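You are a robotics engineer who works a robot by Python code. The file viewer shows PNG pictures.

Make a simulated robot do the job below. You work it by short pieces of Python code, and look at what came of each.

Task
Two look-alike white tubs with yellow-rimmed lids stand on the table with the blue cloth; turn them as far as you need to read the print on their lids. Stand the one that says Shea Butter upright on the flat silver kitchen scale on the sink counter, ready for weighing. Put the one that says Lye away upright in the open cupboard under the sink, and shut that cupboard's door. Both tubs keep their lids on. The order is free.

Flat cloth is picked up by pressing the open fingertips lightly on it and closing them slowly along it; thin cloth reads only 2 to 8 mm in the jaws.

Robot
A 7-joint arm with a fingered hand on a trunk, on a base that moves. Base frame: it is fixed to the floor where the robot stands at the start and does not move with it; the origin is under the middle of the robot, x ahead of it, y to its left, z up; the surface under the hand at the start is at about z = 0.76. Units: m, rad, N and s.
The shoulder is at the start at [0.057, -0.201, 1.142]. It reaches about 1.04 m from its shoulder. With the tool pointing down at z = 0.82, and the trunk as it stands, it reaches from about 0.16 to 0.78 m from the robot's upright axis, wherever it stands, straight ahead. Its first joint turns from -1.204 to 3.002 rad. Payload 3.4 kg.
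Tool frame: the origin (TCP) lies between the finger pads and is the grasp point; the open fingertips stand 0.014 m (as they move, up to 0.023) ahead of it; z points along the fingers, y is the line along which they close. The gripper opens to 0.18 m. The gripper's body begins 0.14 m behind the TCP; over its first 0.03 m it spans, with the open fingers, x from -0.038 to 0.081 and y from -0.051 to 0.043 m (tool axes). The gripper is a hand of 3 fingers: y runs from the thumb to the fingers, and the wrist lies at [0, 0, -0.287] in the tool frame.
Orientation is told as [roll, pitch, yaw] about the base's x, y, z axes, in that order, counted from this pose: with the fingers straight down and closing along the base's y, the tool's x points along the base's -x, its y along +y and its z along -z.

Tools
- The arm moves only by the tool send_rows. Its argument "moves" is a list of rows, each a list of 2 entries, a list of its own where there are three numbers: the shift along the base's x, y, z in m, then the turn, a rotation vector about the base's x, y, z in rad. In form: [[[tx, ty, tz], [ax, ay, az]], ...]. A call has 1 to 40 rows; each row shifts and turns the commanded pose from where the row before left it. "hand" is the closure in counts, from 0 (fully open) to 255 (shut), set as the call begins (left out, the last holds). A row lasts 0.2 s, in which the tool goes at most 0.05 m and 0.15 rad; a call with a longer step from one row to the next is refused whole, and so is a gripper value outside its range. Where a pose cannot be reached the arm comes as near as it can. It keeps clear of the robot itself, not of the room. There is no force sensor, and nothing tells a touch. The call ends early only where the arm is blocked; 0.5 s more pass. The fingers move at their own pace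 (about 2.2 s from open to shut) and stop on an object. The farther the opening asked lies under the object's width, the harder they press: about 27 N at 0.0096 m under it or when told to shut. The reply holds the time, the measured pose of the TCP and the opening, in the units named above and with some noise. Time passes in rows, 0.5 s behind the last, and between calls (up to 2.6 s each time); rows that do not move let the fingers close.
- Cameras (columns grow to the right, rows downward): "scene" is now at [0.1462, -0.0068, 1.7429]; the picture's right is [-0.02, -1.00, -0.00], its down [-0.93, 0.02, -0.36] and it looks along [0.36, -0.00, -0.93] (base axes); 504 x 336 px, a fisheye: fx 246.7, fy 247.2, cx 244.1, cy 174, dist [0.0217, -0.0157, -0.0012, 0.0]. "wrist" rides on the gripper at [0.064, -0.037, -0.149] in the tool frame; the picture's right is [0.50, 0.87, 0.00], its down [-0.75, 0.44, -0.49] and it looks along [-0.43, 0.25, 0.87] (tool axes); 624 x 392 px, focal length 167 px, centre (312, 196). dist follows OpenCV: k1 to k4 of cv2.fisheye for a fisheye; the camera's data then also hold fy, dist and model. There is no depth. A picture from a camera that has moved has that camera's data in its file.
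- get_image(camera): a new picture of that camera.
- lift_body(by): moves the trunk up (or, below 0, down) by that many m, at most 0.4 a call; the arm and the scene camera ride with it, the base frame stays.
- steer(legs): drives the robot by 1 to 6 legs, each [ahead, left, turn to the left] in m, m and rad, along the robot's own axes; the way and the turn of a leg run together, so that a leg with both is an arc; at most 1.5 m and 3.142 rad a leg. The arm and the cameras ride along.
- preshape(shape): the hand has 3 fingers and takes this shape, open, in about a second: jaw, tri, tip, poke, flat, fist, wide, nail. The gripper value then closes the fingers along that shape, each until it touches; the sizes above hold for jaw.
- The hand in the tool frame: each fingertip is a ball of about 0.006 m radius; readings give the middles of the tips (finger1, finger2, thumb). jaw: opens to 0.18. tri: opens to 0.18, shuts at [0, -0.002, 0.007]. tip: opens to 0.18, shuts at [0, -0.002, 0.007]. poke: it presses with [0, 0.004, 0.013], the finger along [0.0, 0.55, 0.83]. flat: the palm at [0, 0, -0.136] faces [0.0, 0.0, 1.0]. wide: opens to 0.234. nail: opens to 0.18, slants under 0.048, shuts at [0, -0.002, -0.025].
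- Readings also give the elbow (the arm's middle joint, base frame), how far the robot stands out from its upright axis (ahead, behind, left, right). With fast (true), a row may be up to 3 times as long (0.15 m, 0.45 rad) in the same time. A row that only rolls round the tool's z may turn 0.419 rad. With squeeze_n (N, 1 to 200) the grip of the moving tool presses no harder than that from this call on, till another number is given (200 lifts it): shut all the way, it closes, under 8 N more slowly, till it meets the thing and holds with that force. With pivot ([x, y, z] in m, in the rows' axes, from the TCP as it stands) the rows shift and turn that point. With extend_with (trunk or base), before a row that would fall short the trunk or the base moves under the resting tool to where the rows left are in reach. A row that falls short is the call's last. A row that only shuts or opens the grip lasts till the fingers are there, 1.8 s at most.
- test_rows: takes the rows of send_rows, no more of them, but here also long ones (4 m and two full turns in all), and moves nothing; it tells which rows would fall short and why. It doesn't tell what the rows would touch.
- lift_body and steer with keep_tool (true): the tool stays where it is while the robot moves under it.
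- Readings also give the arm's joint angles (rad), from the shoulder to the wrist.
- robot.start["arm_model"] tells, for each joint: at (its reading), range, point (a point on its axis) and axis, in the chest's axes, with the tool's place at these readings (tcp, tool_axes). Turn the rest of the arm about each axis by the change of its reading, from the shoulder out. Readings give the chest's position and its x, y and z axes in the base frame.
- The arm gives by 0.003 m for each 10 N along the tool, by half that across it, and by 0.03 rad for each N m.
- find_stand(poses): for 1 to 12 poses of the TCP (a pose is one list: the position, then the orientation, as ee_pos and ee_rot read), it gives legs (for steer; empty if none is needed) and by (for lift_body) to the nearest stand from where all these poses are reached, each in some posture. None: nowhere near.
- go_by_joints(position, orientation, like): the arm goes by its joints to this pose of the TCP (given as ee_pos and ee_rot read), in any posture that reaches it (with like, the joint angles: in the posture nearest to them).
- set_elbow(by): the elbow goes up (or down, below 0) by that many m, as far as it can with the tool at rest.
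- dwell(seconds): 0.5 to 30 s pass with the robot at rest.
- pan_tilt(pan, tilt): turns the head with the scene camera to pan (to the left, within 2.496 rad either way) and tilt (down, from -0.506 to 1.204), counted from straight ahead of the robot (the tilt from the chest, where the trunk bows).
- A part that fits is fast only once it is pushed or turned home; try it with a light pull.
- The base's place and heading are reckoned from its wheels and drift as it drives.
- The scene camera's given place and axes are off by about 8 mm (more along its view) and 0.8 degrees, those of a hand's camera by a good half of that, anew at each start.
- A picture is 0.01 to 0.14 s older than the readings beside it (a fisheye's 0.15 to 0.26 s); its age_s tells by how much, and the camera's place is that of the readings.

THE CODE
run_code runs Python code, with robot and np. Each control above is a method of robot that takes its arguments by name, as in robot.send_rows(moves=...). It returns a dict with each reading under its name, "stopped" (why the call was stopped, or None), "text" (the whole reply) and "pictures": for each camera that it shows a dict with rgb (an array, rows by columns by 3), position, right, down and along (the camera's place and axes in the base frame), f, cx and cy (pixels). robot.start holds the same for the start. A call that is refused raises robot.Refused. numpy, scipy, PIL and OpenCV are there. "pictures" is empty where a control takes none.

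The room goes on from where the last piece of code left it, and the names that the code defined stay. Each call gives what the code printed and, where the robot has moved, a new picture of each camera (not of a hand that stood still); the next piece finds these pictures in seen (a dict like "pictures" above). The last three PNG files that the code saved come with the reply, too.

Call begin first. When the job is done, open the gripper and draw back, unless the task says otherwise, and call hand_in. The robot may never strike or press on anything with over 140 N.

Request:
begin()

```text
The code runs in /workdir/runs/start0.
t: 0.0
ee_pos: [0.4869, -0.0413, 0.9494]
ee_rot: [0.001, 0.0, 0.0]
gripper_width: 0.1798
shape: jaw
fingertips: [[0.083, 0.0472, 0.007], [-0.0837, 0.0477, 0.0068], [-0.001, -0.0953, 0.007]]
joint angles: [1.508, 0.48, -1.065, 1.777, -1.663, 2.012, 2.803]
elbow: [0.4112, -0.354, 1.0885]
trunk travel left (down, up): [-0.25, 0.292]
robot x, y, heading: [0.0017, -0.0023, 0.001]
stands out: [0.6, 0.257, 0.239, 0.437]
chest position: [0.0422, -0.0036, 1.1438]
chest axes: [[0.9918, 0.0004, -0.1275], [0.0, 1.0, 0.0032], [0.1275, -0.0031, 0.9918]]
head pan, tilt: [-0.021, 1.201]
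at 0 s; pictures: scene, wrist
```

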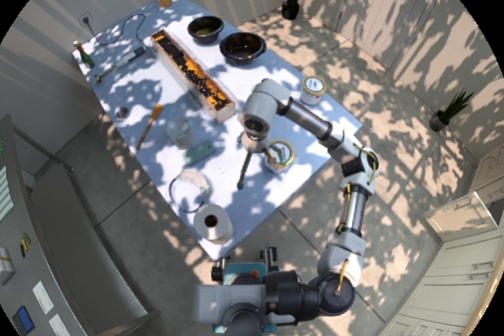

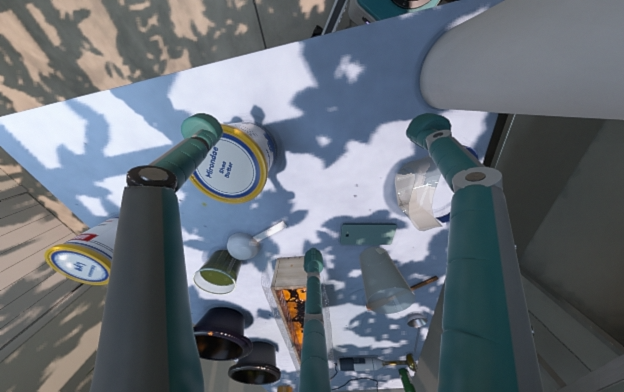

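```python
import numpy as np, cv2
from PIL import Image
print(robot.start.keys())
for k,v in robot.start.items():
    if k!='pictures': print(k, v)
for n,p in robot.start['pictures'].items():
    print(n, {k:v for k,v in p.items() if k!='rgb'})
def up(p, name, s=3, box=None):
    im = Image.fromarray(np.asarray(p['rgb']).astype(np.uint8))
    if box: im = im.crop(box)
    im = im.resize((int(im.width*s), int(im.height*s)), Image.LANCZOS)
    im.save(name)
up(robot.start['pictures']['scene'],'s.png',3)
up(robot.start['pictures']['wrist'],'w.png',2.5)
```

```text
dict_keys(['stopped', 'text', 't', 'ee_pos', 'ee_rot', 'gripper_width', 'shape', 'fingertips', 'joint angles', 'elbow', 'trunk travel left (down, up)', 'robot x, y, heading', 'stands out', 'chest position', 'chest axes', 'head pan, tilt', 'pictures', 'arm_model'])
stopped None
text t: 0.0
ee_pos: [0.4869, -0.0413, 0.9494]
ee_rot: [0.001, 0.0, 0.0]
gripper_width: 0.1798
shape: jaw
fingertips: [[0.083, 0.0472, 0.007], [-0.0837, 0.0477, 0.0068], [-0.001, -0.0953, 0.007]]
joint angles: [1.508, 0.48, -1.065, 1.777, -1.663, 2.012, 2.803]
elbow: [0.4112, -0.354, 1.0885]
trunk travel left (down, up): [-0.25, 0.292]
robot x, y, heading: [0.0017, -0.0023, 0.001]
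stands out: [0.6, 0.257, 0.239, 0.437]
chest position: [0.0422, -0.0036, 1.1438]
chest axes: [[0.9918, 0.0004, -0.1275], [0.0, 1.0, 0.0032], [0.1275, -0.0031, 0.9918]]
head pan, tilt: [-0.021, 1.201]
t 0.0
ee_pos [0.4869, -0.0413, 0.9494]
ee_rot [0.001, 0.0, 0.0]
gripper_width 0.1798
shape jaw
fingertips [[0.083, 0.0472, 0.007], [-0.0837, 0.0477, 0.0068], [-0.001, -0.0953, 0.007]]
joint angles [1.508, 0.48, -1.065, 1.777, -1.663, 2.012, 2.803]
elbow [0.4112, -0.354, 1.0885]
trunk travel left (down, up) [-0.25, 0.292]
robot x, y, heading [0.0017, -0.0023, 0.001]
stands out [0.6, 0.257, 0.239, 0.437]
chest position [0.0422, -0.0036, 1.1438]
chest axes [[0.9918, 0.0004, -0.1275], [0.0, 1.0, 0.0032], [0.1275, -0.0031, 0.9918]]
head pan, tilt [-0.021, 1.201]
arm_model {'at': [1.50796, 0.48066, -1.06535, 1.77657, -1.6626, 2.01167, 2.803], 'range': [[-1.15192, 2.96706], [-0.40143, 2.56563], [-2.56563, 2.56563], [0.03491, 2.51327], [-2.86234, 2.86234], [-2.00713, 2.00713], [-3.00197, 3.00197]], 'point': [[0.0154, -0.1224, 0.0006], [0.0153, -0.1974, 0.0008], [0.1175, -0.2508, -0.005], [0.3698, -0.3505, -0.004], [0.428, -0.2628, 0.0494], [0.4246, -0.0342, 0.1517], [0.4318, -0.0344, 0.0972]], 'axis': [[-0.0004, -1.0, 0.0031], [-0.0589, -0.0031, -0.9983], [0.8849, -0.4629, -0.0507], [-0.1722, -0.4265, 0.888], [0.2427, 0.8553, 0.4578], [-0.9349, 0.3322, -0.1249], [0.1305, -0.0053, -0.9914]], 'slides': [False, False, False, False, False, False, False], 'tcp': [0.4621, -0.0357, -0.1331], 'tool_axes': [[-0.9914, 0.0, -0.1305], [0.0007, 1.0, -0.0053], [0.1305, -0.0053, -0.9914]]}
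scene {'position': array([ 0.1462, -0.0068,  1.7429]), 'right': array([-0.021 , -0.9998, -0.0031]), 'down': array([-0.9333,  0.0207, -0.3586]), 'along': array([ 0.3586, -0.0047, -0.9335]), 'f': 246.7, 'cx': 244.1, 'cy': 174.0, 'fy': 247.2, 'dist': array([ 0.0217, -0.0157, -0.0012,  0.    ]), 'model': 'fisheye', 'age_s': 0.165}
wrist {'position': array([ 0.4234, -0.0794,  1.0979]), 'right': array([-0.5003,  0.8658,  0.0013]), 'down': array([0.7549, 0.4353, 0.4905]), 'along': array([ 0.4243,  0.2464, -0.8714]), 'f': 167.4, 'cx': 312.0, 'cy': 196.0, 'age_s': 0.106}
at 0 s; pictures: s.png, w.png
```

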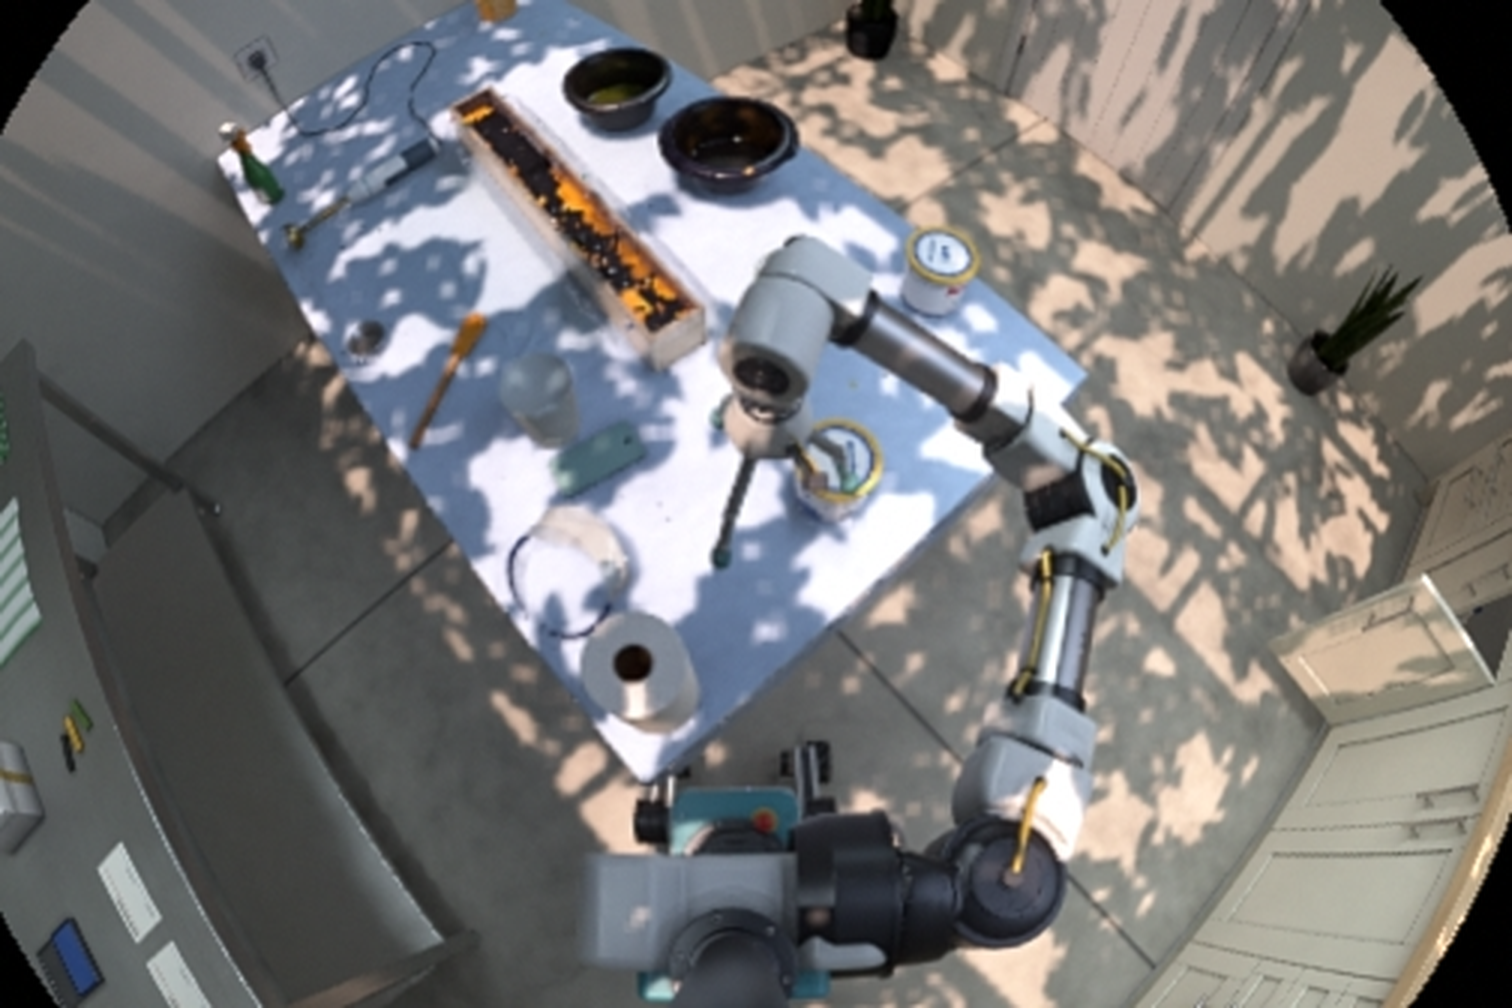

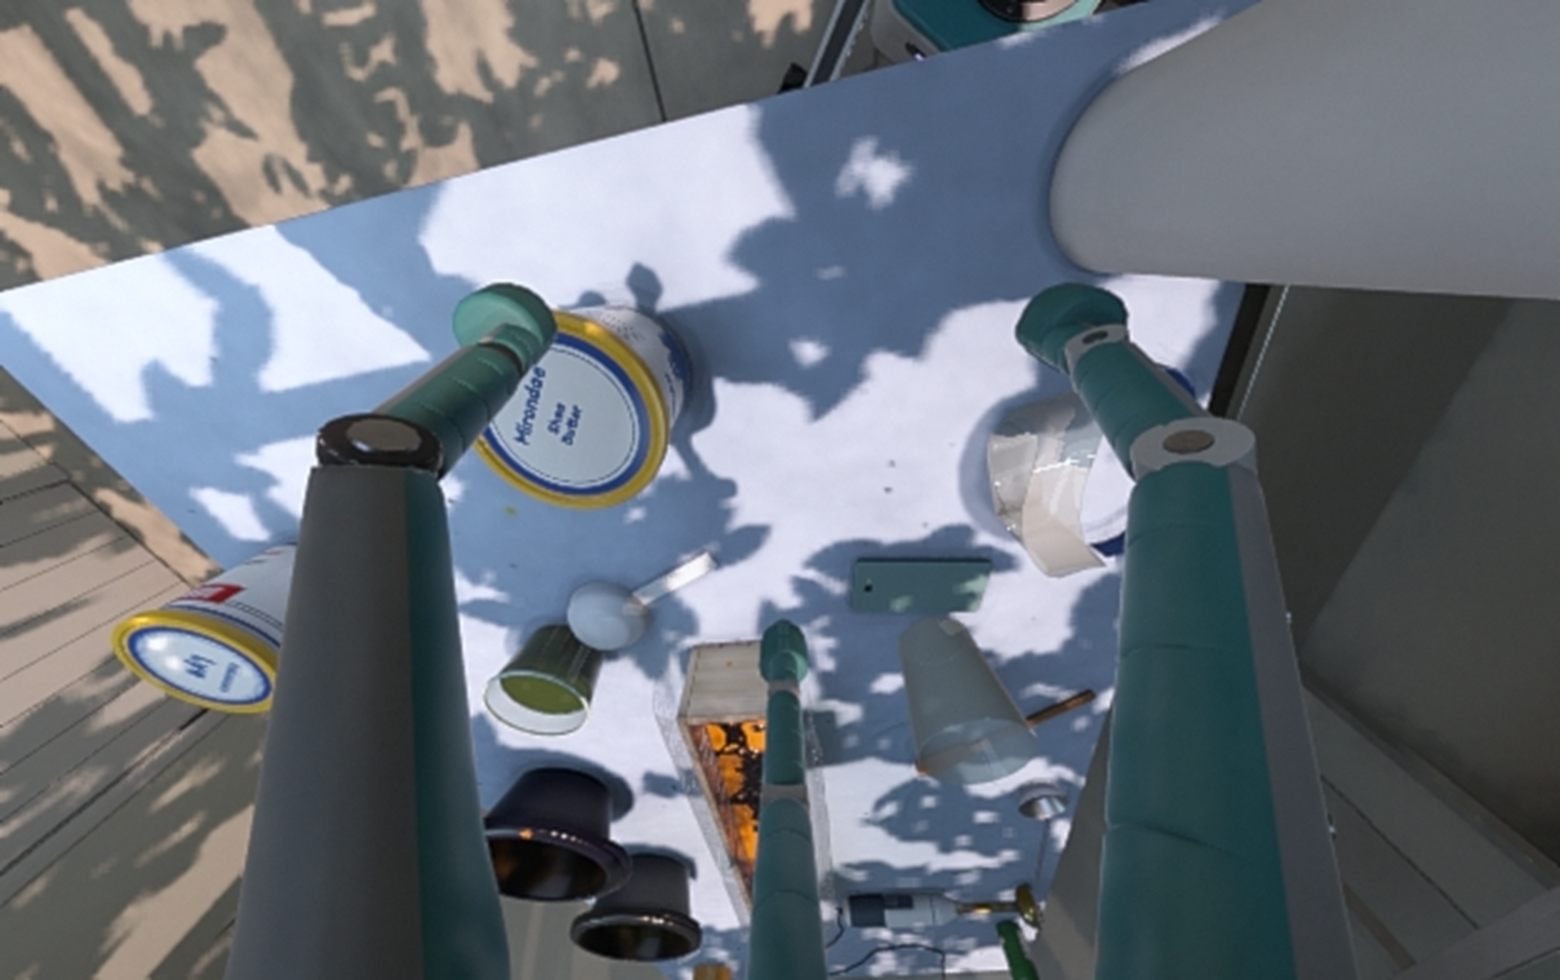

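```python
from scipy.spatial.transform import Rotation as Rot
def ray(p,u,v):
    if p.get('model')=='fisheye':
        K=np.array([[p['f'],0,p['cx']],[0,p['fy'],p['cy']],[0,0,1.]])
        xd=(u-p['cx'])/p['f']; yd=(v-p['cy'])/p['fy']
        td=np.hypot(xd,yd); k=p['dist']; th=td
        for _ in range(30):
            f=th*(1+k[0]*th**2+k[1]*th**4+k[2]*th**6+k[3]*th**8)-td
            df=1+3*k[0]*th**2+5*k[1]*th**4+7*k[2]*th**6+9*k[3]*th**8
            th-=f/df
        s=np.sin(th)/max(td,1e-9)
        d=np.array([xd*s,yd*s,np.cos(th)])
    else:
        d=np.array([(u-p['cx'])/p['f'],(v-p['cy'])/p['f'],1.]); d/=np.linalg.norm(d)
    return d[0]*np.array(p['right'])+d[1]*np.array(p['down'])+d[2]*np.array(p['along'])
def onz(p,u,v,z):
    d=ray(p,u,v); o=np.array(p['position']); return o+d*(z-o[2])/d[2]
def proj(p,P):
    P=np.atleast_2d(np.array(P,float))-np.array(p['position'])
    x=P@np.array(p['right']); y=P@np.array(p['down']); z=P@np.array(p['along'])
    if p.get('model')=='fisheye':
        r=np.hypot(x,y); th=np.arctan2(r,z); k=p['dist']
        td=th*(1+k[0]*th**2+k[1]*th**4+k[2]*th**6+k[3]*th**8)
        return np.stack([p['cx']+p['f']*td*x/np.maximum(r,1e-9),p['cy']+p['fy']*td*y/np.maximum(r,1e-9)],1)
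    return np.stack([p['cx']+p['f']*x/z,p['cy']+p['f']*y/z],1)
def tri(obs):
    A=np.zeros((3,3)); b=np.zeros(3)
    for p,u,v in obs:
        d=ray(p,u,v); M=np.eye(3)-np.outer(d,d); A+=M; b+=M@np.array(p['position'])
    X=np.linalg.solve(A,b)
    return X,[np.round(proj(p,X)[0]-[u,v],1) for p,u,v in obs]
def show(r):
    print(r['text'])
S0=robot.start['pictures']['scene']; W0=robot.start['pictures']['wrist']
r=robot.pan_tilt(pan=-1.3,tilt=0.7); show(r)
print(r['pictures'].keys())
A1=robot.get_image(camera='scene')['pictures']['scene']
up(A1,'a1.png',3)
r=robot.pan_tilt(pan=-2.2,tilt=0.7)
A2=robot.get_image(camera='scene')['pictures']['scene']
up(A2,'a2.png',3)
```

```text
t: 1.9
ee_pos: [0.487, -0.0413, 0.9493]
ee_rot: [0.001, 0.002, 0.0]
gripper_width: 0.1798
shape: jaw
fingertips: [[0.083, 0.0472, 0.007], [-0.0837, 0.0477, 0.0068], [-0.001, -0.0953, 0.007]]
joint angles: [1.508, 0.482, -1.065, 1.775, -1.662, 2.011, 2.801]
elbow: [0.4112, -0.354, 1.0885]
trunk travel left (down, up): [-0.25, 0.292]
robot x, y, heading: [0.0017, -0.0023, 0.001]
stands out: [0.6, 0.257, 0.239, 0.437]
chest position: [0.0422, -0.0036, 1.1438]
chest axes: [[0.9918, 0.0004, -0.1275], [0.0, 1.0, 0.0031], [0.1275, -0.0031, 0.9918]]
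head pan, tilt: [-1.299, 0.698]
dict_keys([])
at 3 s; pictures: scene, wrist, a1.png, a2.png
```

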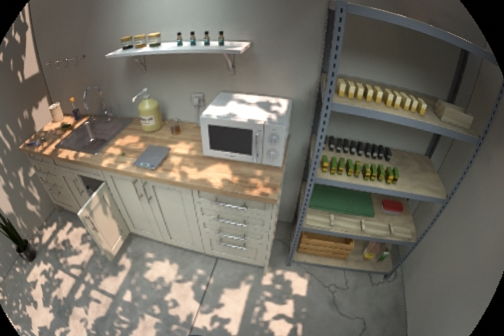

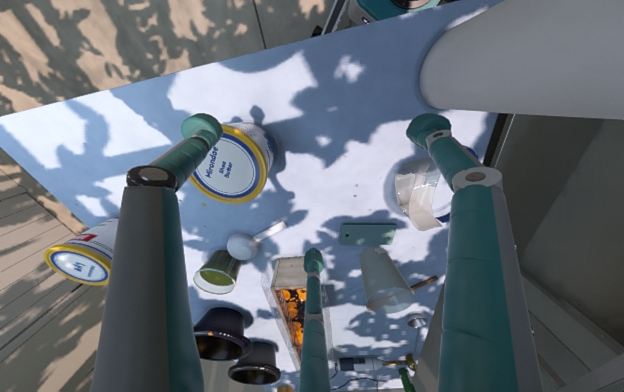

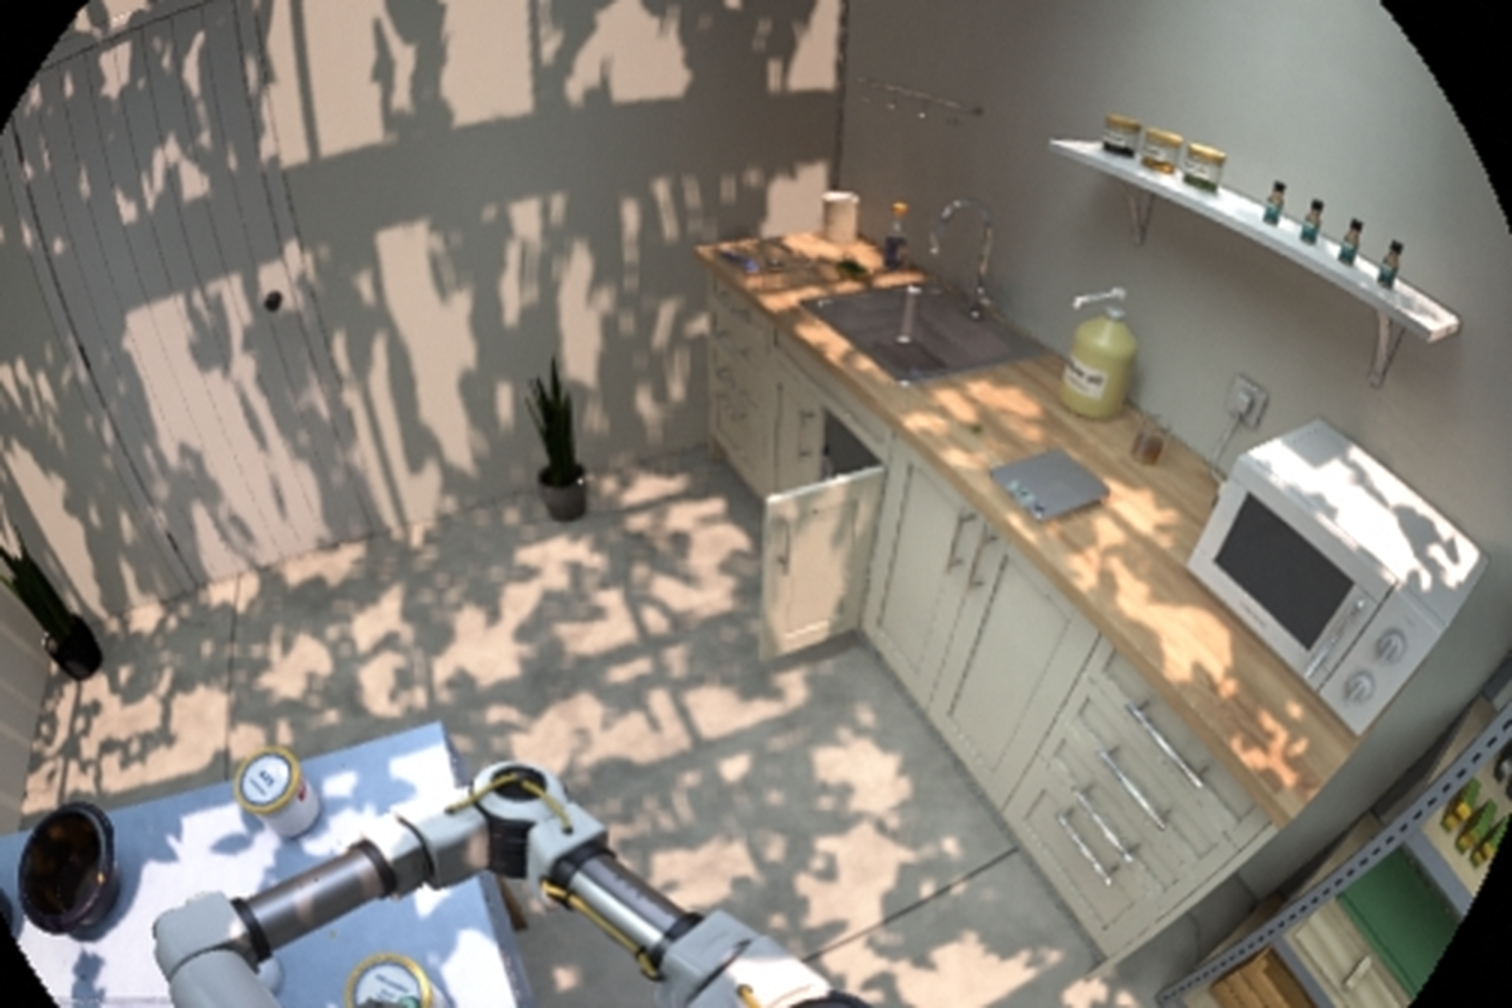

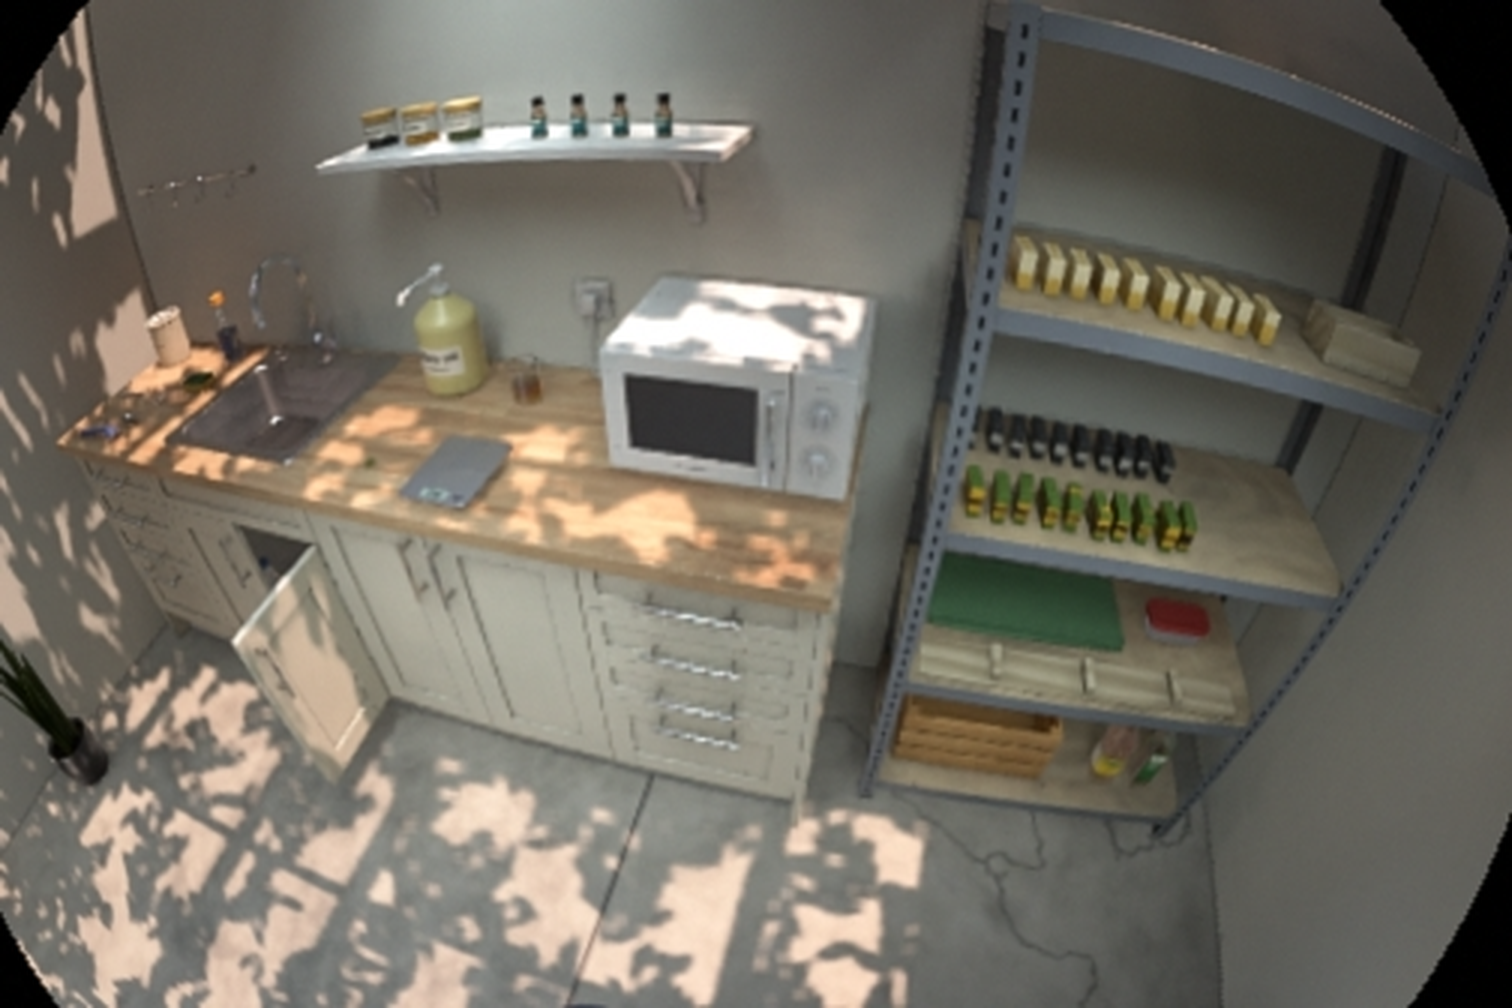

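```python
def topview(p,z,xr,yr,res=0.004,name=None,grid=0.1):
    # image: up=+x, left=+y
    xs=np.arange(xr[1],xr[0],-res); ys=np.arange(yr[1],yr[0],-res)
    X,Y=np.meshgrid(xs,ys,indexing='ij')
    P=np.stack([X.ravel(),Y.ravel(),np.full(X.size,z)],1)
    uv=proj(p,P).astype(np.float32)
    if p.get('model')!='fisheye':
        bad=((P-np.array(p['position']))@np.array(p['along']))<0.01; uv[bad]=-10
    im=cv2.remap(np.asarray(p['rgb']).astype(np.uint8),uv[:,0].reshape(X.shape),uv[:,1].reshape(X.shape),cv2.INTER_CUBIC)
    im=np.ascontiguousarray(im)
    if grid:
        ov=im.copy()
        for x in np.arange(np.ceil(xr[0]/grid)*grid,xr[1],grid):
            i=int(round((xr[1]-x)/res)); cv2.line(ov,(0,i),(im.shape[1],i),(255,0,0),1); cv2.putText(im,'%.2f'%x,(2,i-2),0,0.4,(255,255,0),1)
        for y in np.arange(np.ceil(yr[0]/grid)*grid,yr[1],grid):
            j=int(round((yr[1]-y)/res)); cv2.line(ov,(j,0),(j,im.shape[0]),(255,0,0),1); cv2.putText(im,'%.2f'%y,(j+2,12),0,0.4,(255,255,0),1)
        im=cv2.addWeighted(im,0.7,ov,0.3,0)
    if name: Image.fromarray(im).save(name)
    return im
topview(A1,0.0,(-1.5,2.5),(-3.2,0.5),0.004,'t1.png',0.25)
topview(A1,0.9,(-1.5,2.5),(-3.2,0.5),0.004,'t2.png',0.25)
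topview(S0,0.76,(-0.5,2.0),(-1.0,1.3),0.0025,'t3.png',0.1)
print(A1['position'],A2['position'])
```

```text
[ 0.1116 -0.0952  1.7818] [ 0.0318 -0.0807  1.7822]
at 3 s; pictures: t1.png, t2.png, t3.png
```

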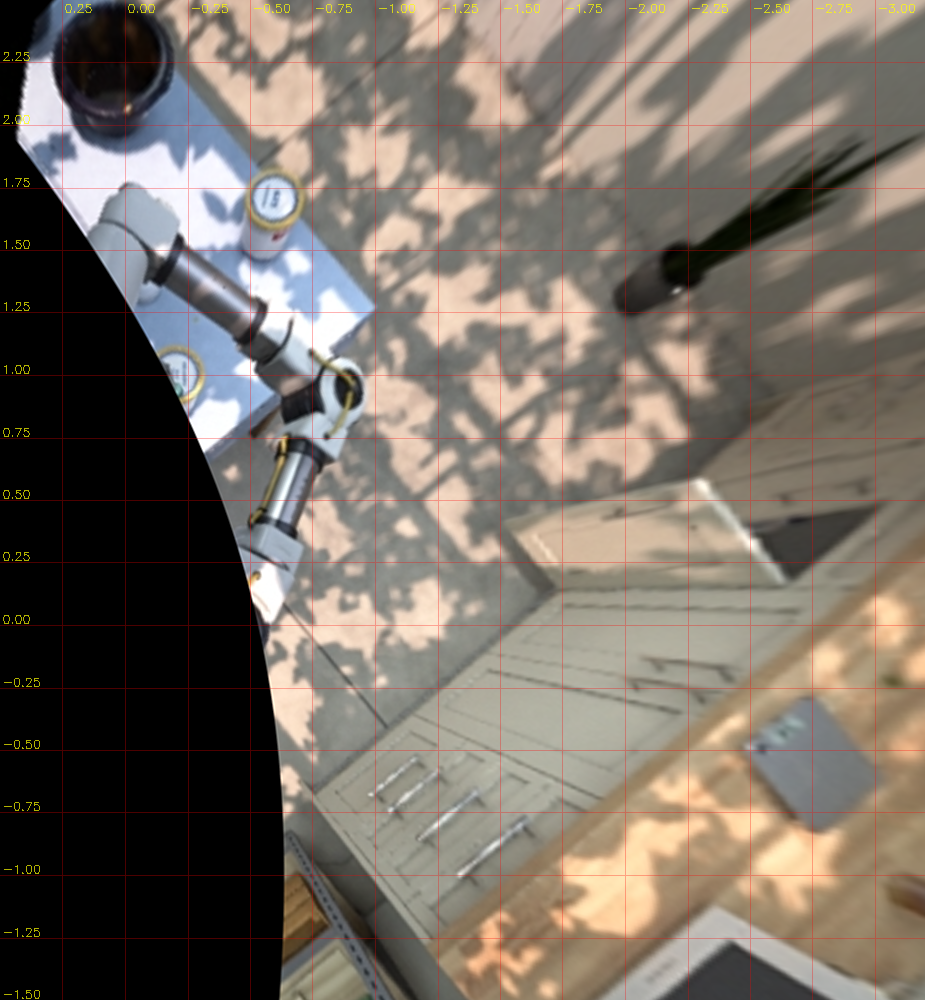

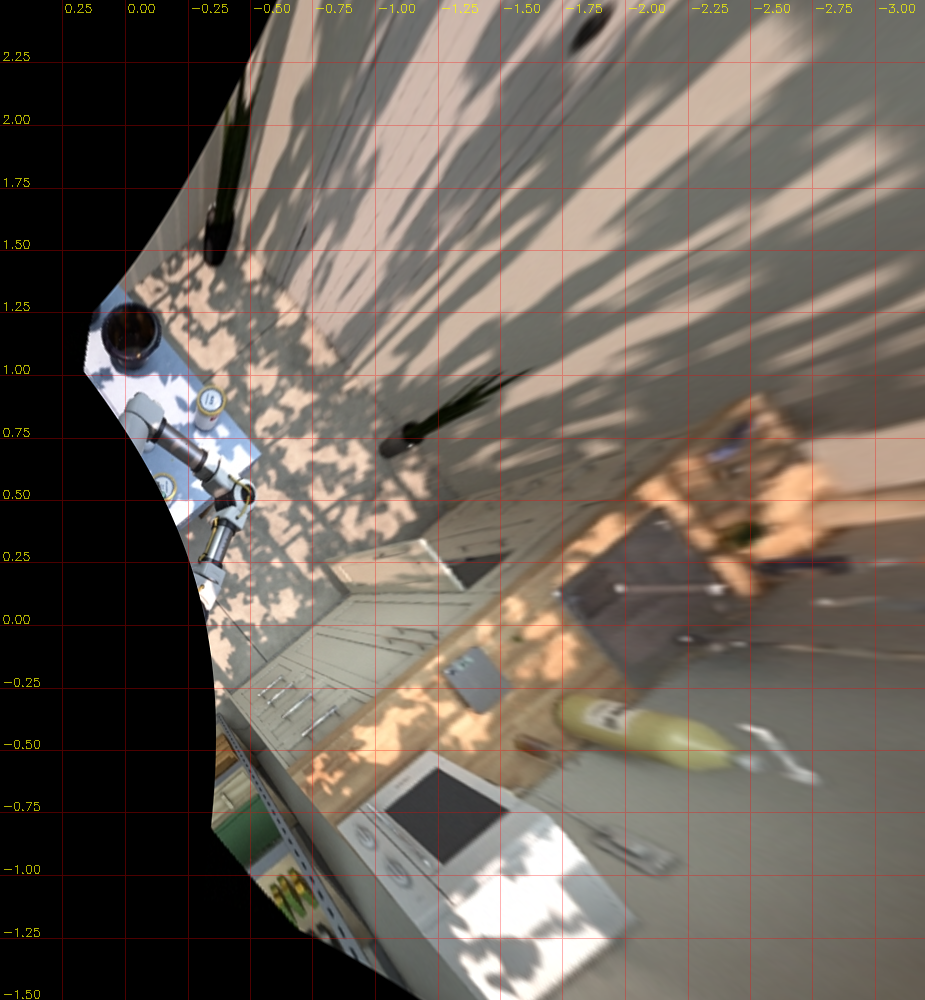

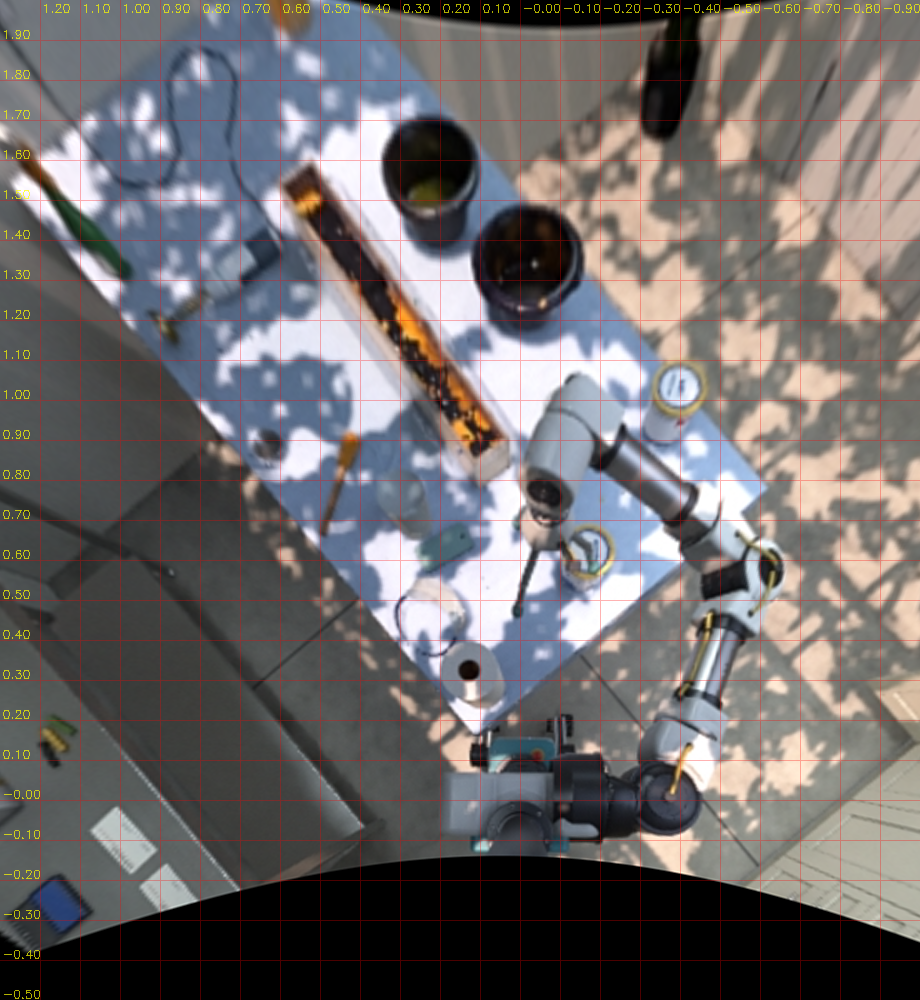

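```python
R0=np.diag([-1.,1,-1])
def Rof(rpy): return Rot.from_euler('xyz',rpy).as_matrix()@R0
def rpyof(R): return Rot.from_matrix(R@R0.T).as_euler('xyz')
last={'r':robot.start}
def upd(r):
    last['r']=r; return r
def cur():
    r=last['r']; return np.array(r['ee_pos'],float),Rof(r['ee_rot'])
def brief(r):
    print('t',r['t'],'pos',r['ee_pos'],'rot',r['ee_rot'],'w',r['gripper_width'],'stopped',r['stopped'])
    print('   q',r['joint angles'],'elbow',r['elbow'],'base',r['robot x, y, heading'],'trunk',r['trunk travel left (down, up)'],'out',r['stands out'])
def mkrows(p0,Ra,p1,Rb,step=0.035,astep=0.12,ease=True):
    d=np.array(p1,float)-p0; w=Rot.from_matrix(Rb@Ra.T).as_rotvec()
    n=max(1,int(np.ceil(max(np.linalg.norm(d)/step,np.linalg.norm(w)/astep))))
    if ease and n>=2:
        wt=np.array([0.5]+[1]*(n-1)+[0.5]); wt=wt/wt.sum()
    else: wt=np.ones(n)/n
    return [[(d*k).tolist(),(w*k).tolist()] for k in wt]
def goto(p=None,R=None,step=0.035,astep=0.12,test=False,quiet=False,**kw):
    p0,Ra=cur()
    if p is None: p=p0
    if R is None: R=Ra
    rows=mkrows(p0,Ra,p,R,step,astep)
    if test:
        t=robot.test_rows(moves=rows[:40]); print(t['text']); return t
    for i in range(0,len(rows),40):
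        r=upd(robot.send_rows(moves=rows[i:i+40],**kw))
        if r['stopped']: break
    if not quiet: brief(r)
    return r
def pic(c):
    r=robot.get_image(camera=c); return r['pictures'][c]
r=upd(robot.pan_tilt(pan=-0.3,tilt=1.1))
r=goto([0.487,-0.041,1.03],Rof([0,0,0]))
print(r['text'])
W1=pic('wrist'); S1=pic('scene')
r=goto([0.56,-0.16,1.03],Rof([0,0,0]))
W2=pic('wrist')
up(W1,'w1.png',2.5); up(W2,'w2.png',2.5); up(S1,'s1.png',3)
```

```text
t 7.5 pos [0.4856, -0.0413, 1.0316] rot [0.001, 0.002, 0.0] w 0.1798 stopped None
   q [1.871, 0.522, -1.319, 1.695, -1.374, 1.883, 2.796] elbow [0.4011, -0.3668, 1.2088] base [0.0017, -0.0023, 0.001] trunk [-0.25, 0.292] out [0.599, 0.256, 0.239, 0.446]
t: 7.5
ee_pos: [0.4856, -0.0413, 1.0316]
ee_rot: [0.001, 0.002, 0.0]
gripper_width: 0.1798
shape: jaw
fingertips: [[0.083, 0.0472, 0.007], [-0.0837, 0.0477, 0.0068], [-0.001, -0.0953, 0.007]]
joint angles: [1.871, 0.522, -1.319, 1.695, -1.374, 1.883, 2.796]
elbow: [0.4011, -0.3668, 1.2088]
joints allow a turn about the tool's z of: [0.175, -5.76]
trunk travel left (down, up): [-0.25, 0.292]
robot x, y, heading: [0.0017, -0.0023, 0.001]
stands out: [0.599, 0.256, 0.239, 0.446]
chest position: [0.0421, -0.0032, 1.1404]
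chest axes: [[0.9913, 0.0004, -0.1312], [0.0, 1.0, 0.0032], [0.1313, -0.0032, 0.9913]]
head pan, tilt: [-0.302, 1.101]
t 9.2 pos [0.5605, -0.1609, 1.0299] rot [0.0, -0.005, 0.003] w 0.1798 stopped None
   q [1.953, 0.731, -1.517, 1.543, -1.382, 1.805, 2.409] elbow [0.3494, -0.433, 1.2309] base [0.0017, -0.0023, 0.001] trunk [-0.25, 0.292] out [0.662, 0.257, 0.239, 0.514]
at 9 s; pictures: scene, wrist, w1.png, w2.png, s1.png
```

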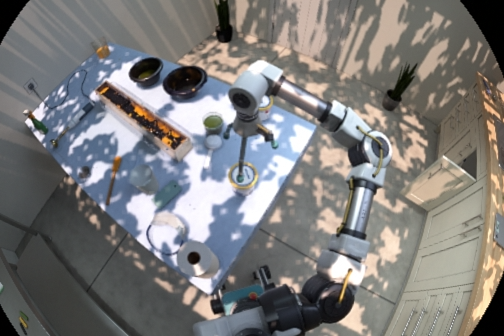

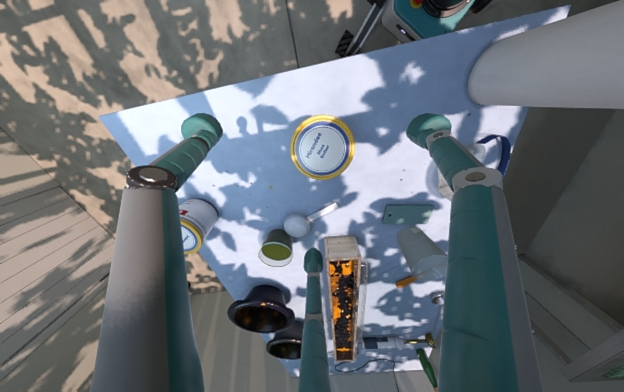

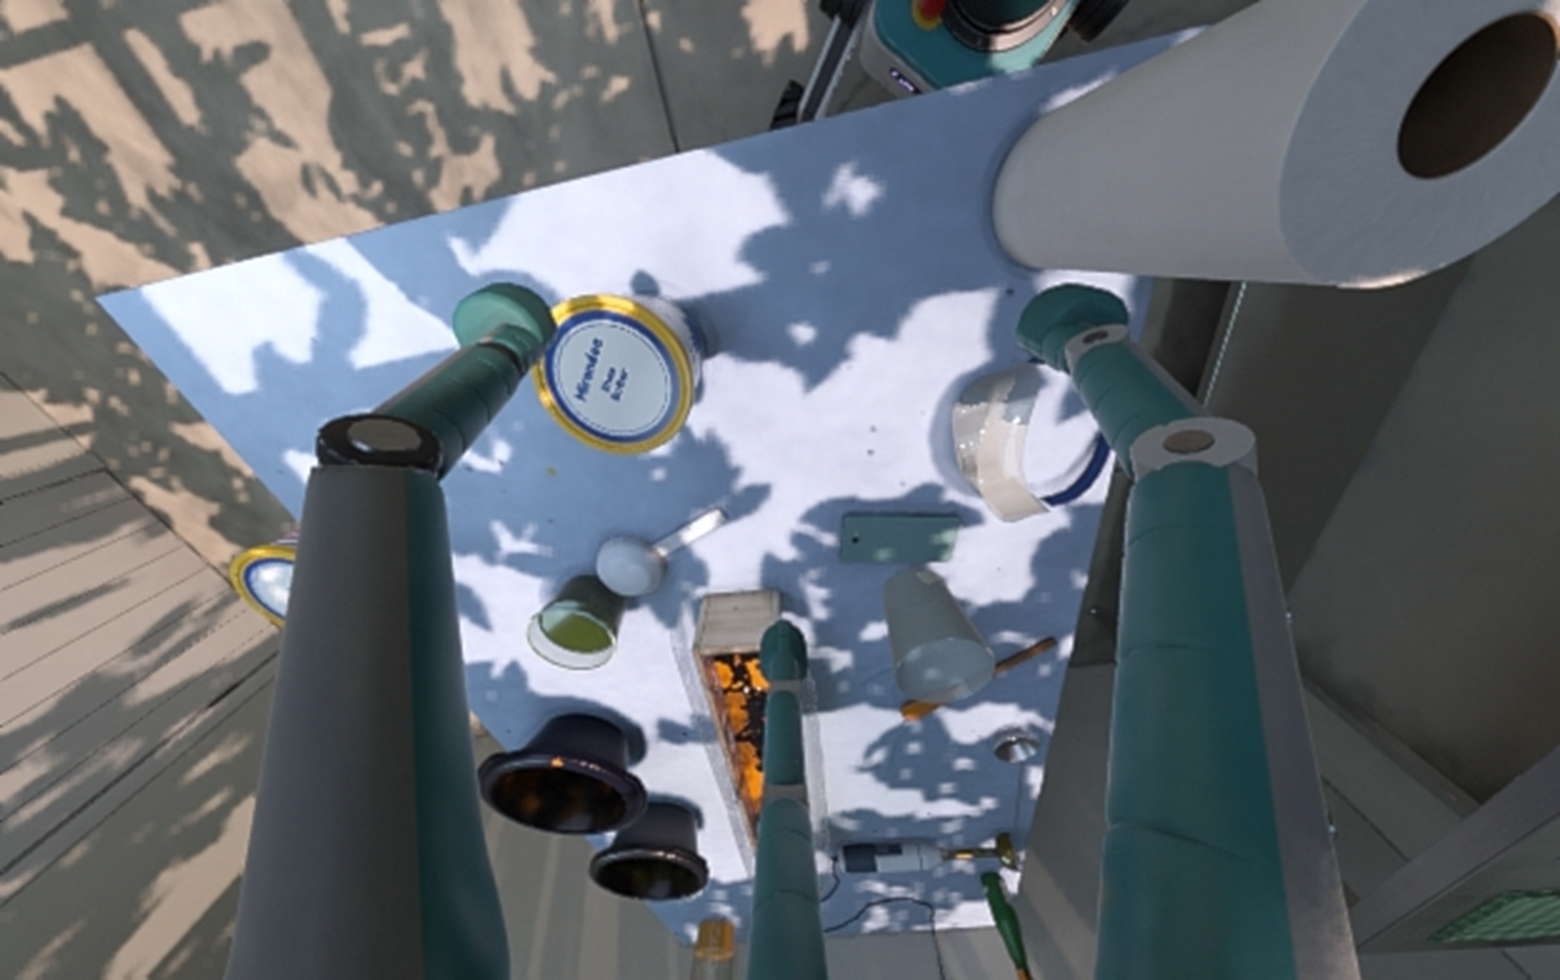

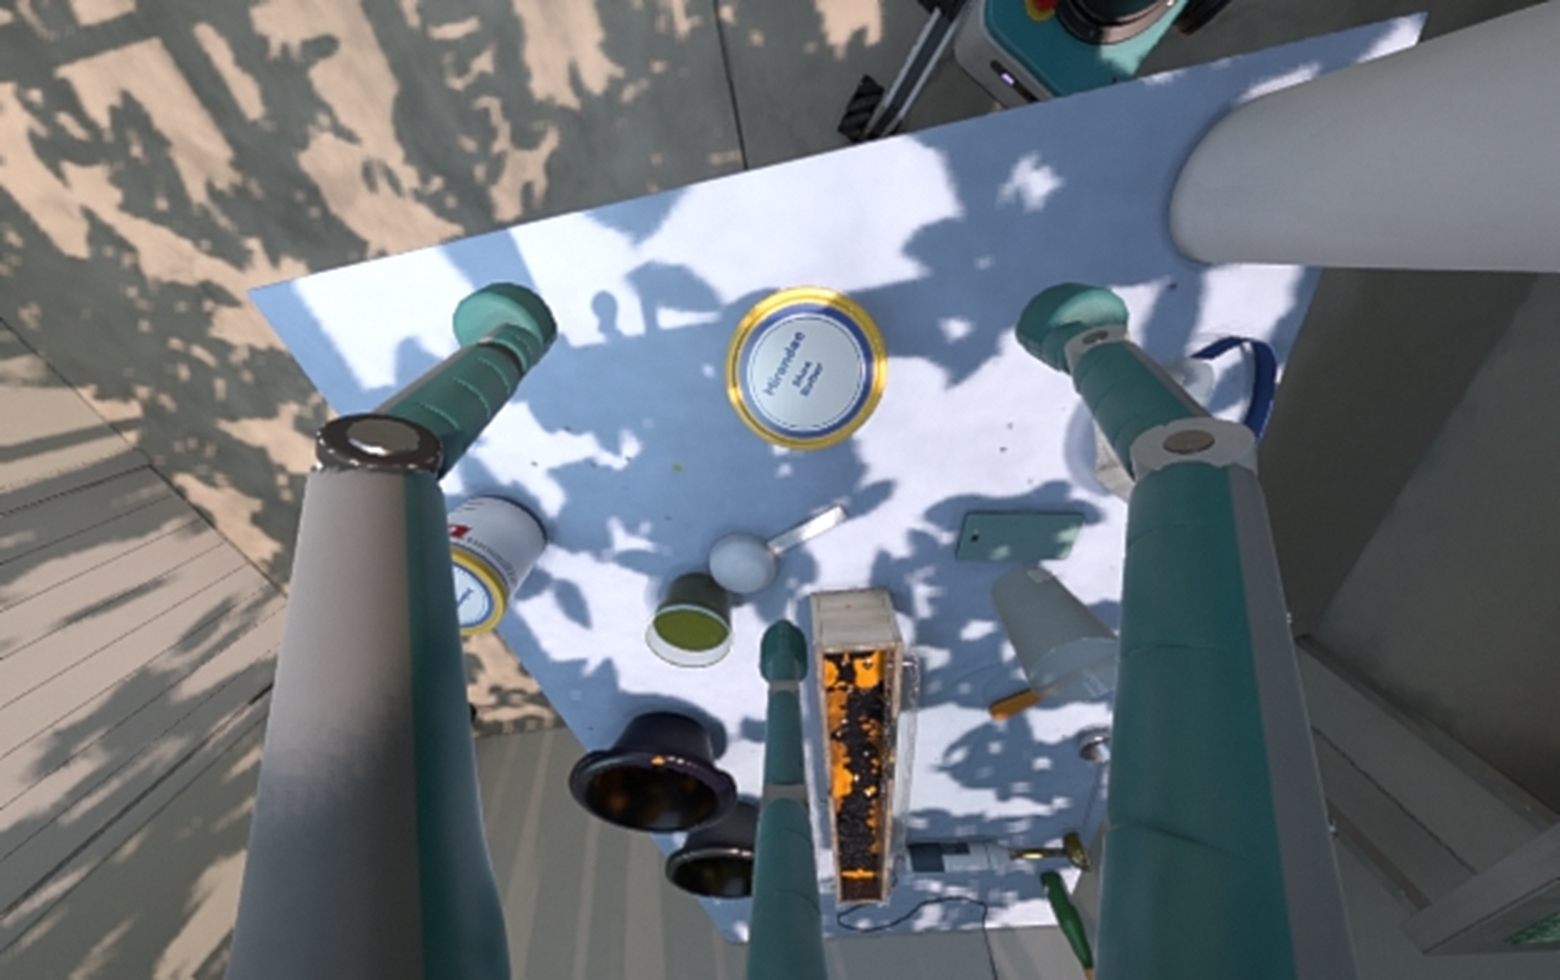

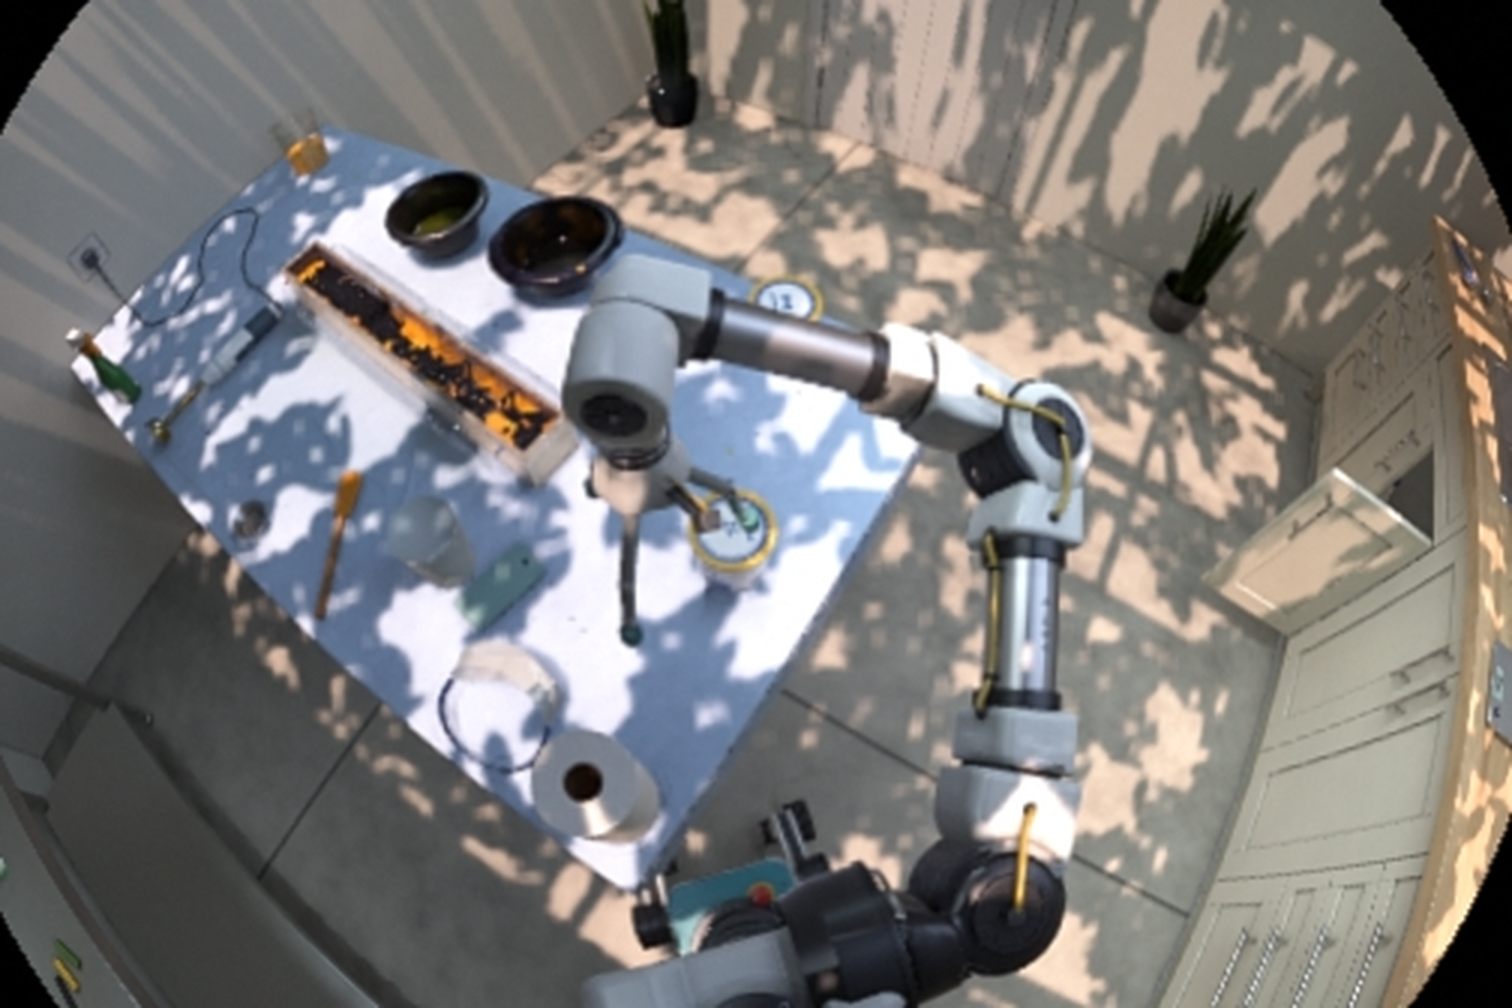

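```python
from scipy.optimize import least_squares
def ymask(p):
    hsv=cv2.cvtColor(np.asarray(p['rgb']).astype(np.uint8),cv2.COLOR_RGB2HSV)
    return (hsv[...,0]>=17)&(hsv[...,0]<=35)&(hsv[...,1]>90)&(hsv[...,2]>80)
def rimpts(p,c,rad):
    m=ymask(p); vv,uu=np.nonzero(m)
    k=np.hypot(uu-c[0],vv-c[1])<rad
    return np.stack([uu[k],vv[k]],1).astype(float)
def fitrim(views,x0):
    rays=[(np.array(p['position']),np.array([ray(p,u,v) for u,v in pts])) for p,pts in views]
    def res(x):
        out=[]
        for o,d in rays:
            P=o+d*((x[2]-o[2])/d[:,2])[:,None]
            out.append(np.hypot(P[:,0]-x[0],P[:,1]-x[1])-x[3])
        return np.concatenate(out)
    s=least_squares(res,x0,loss='soft_l1',f_scale=0.004)
    return s.x,np.std(s.fun)
vs=[(W0,rimpts(W0,(229,163),48)),(W1,rimpts(W1,(246,149),38)),(W2,rimpts(W2,(322,147),38))]
print(fitrim(vs,[0.55,-0.16,0.87,0.05]))
print(fitrim(vs[1:],[0.55,-0.16,0.87,0.05]))
# text center / table features
print(tri([(W0,511/2.5,511/2.5),(W1,551/2.5,471/2.5),(W2,678/2.5,467/2.5)]))
print(tri([(W0,888/2.5,490/2.5),(W1,871/2.5,452/2.5),(W2,1003/2.5,449/2.5)]))
print(tri([(W1,97/2.5,297/2.5),(W2,248/2.5,290/2.5)]))
up(W0,'w0.png',8,(180,110,300,215)); up(W0,'w1.png',8,(30,200,140,300))
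```

```text
(array([ 0.55315978, -0.14336172,  0.87617474,  0.05309229]), np.float64(0.002224906996776985))
(array([ 0.55365136, -0.1430534 ,  0.87572812,  0.05325795]), np.float64(0.0020326201614324275))
(array([ 0.73080361, -0.19201545,  0.76591774]), [array([0.1, 0.2]), array([0.1, 0.1]), array([-0.2, -0.2])])
(array([0.53562331, 0.10079349, 0.76661018]), [array([0.5, 0.3]), array([-0.3,  0.1]), array([-0.2, -0.3])])
(array([ 0.7660795 , -0.60323165,  0.75692949]), [array([0.5, 0.2]), array([-0.4, -0.2])])
at 9 s; pictures: w0.png, w1.png
```

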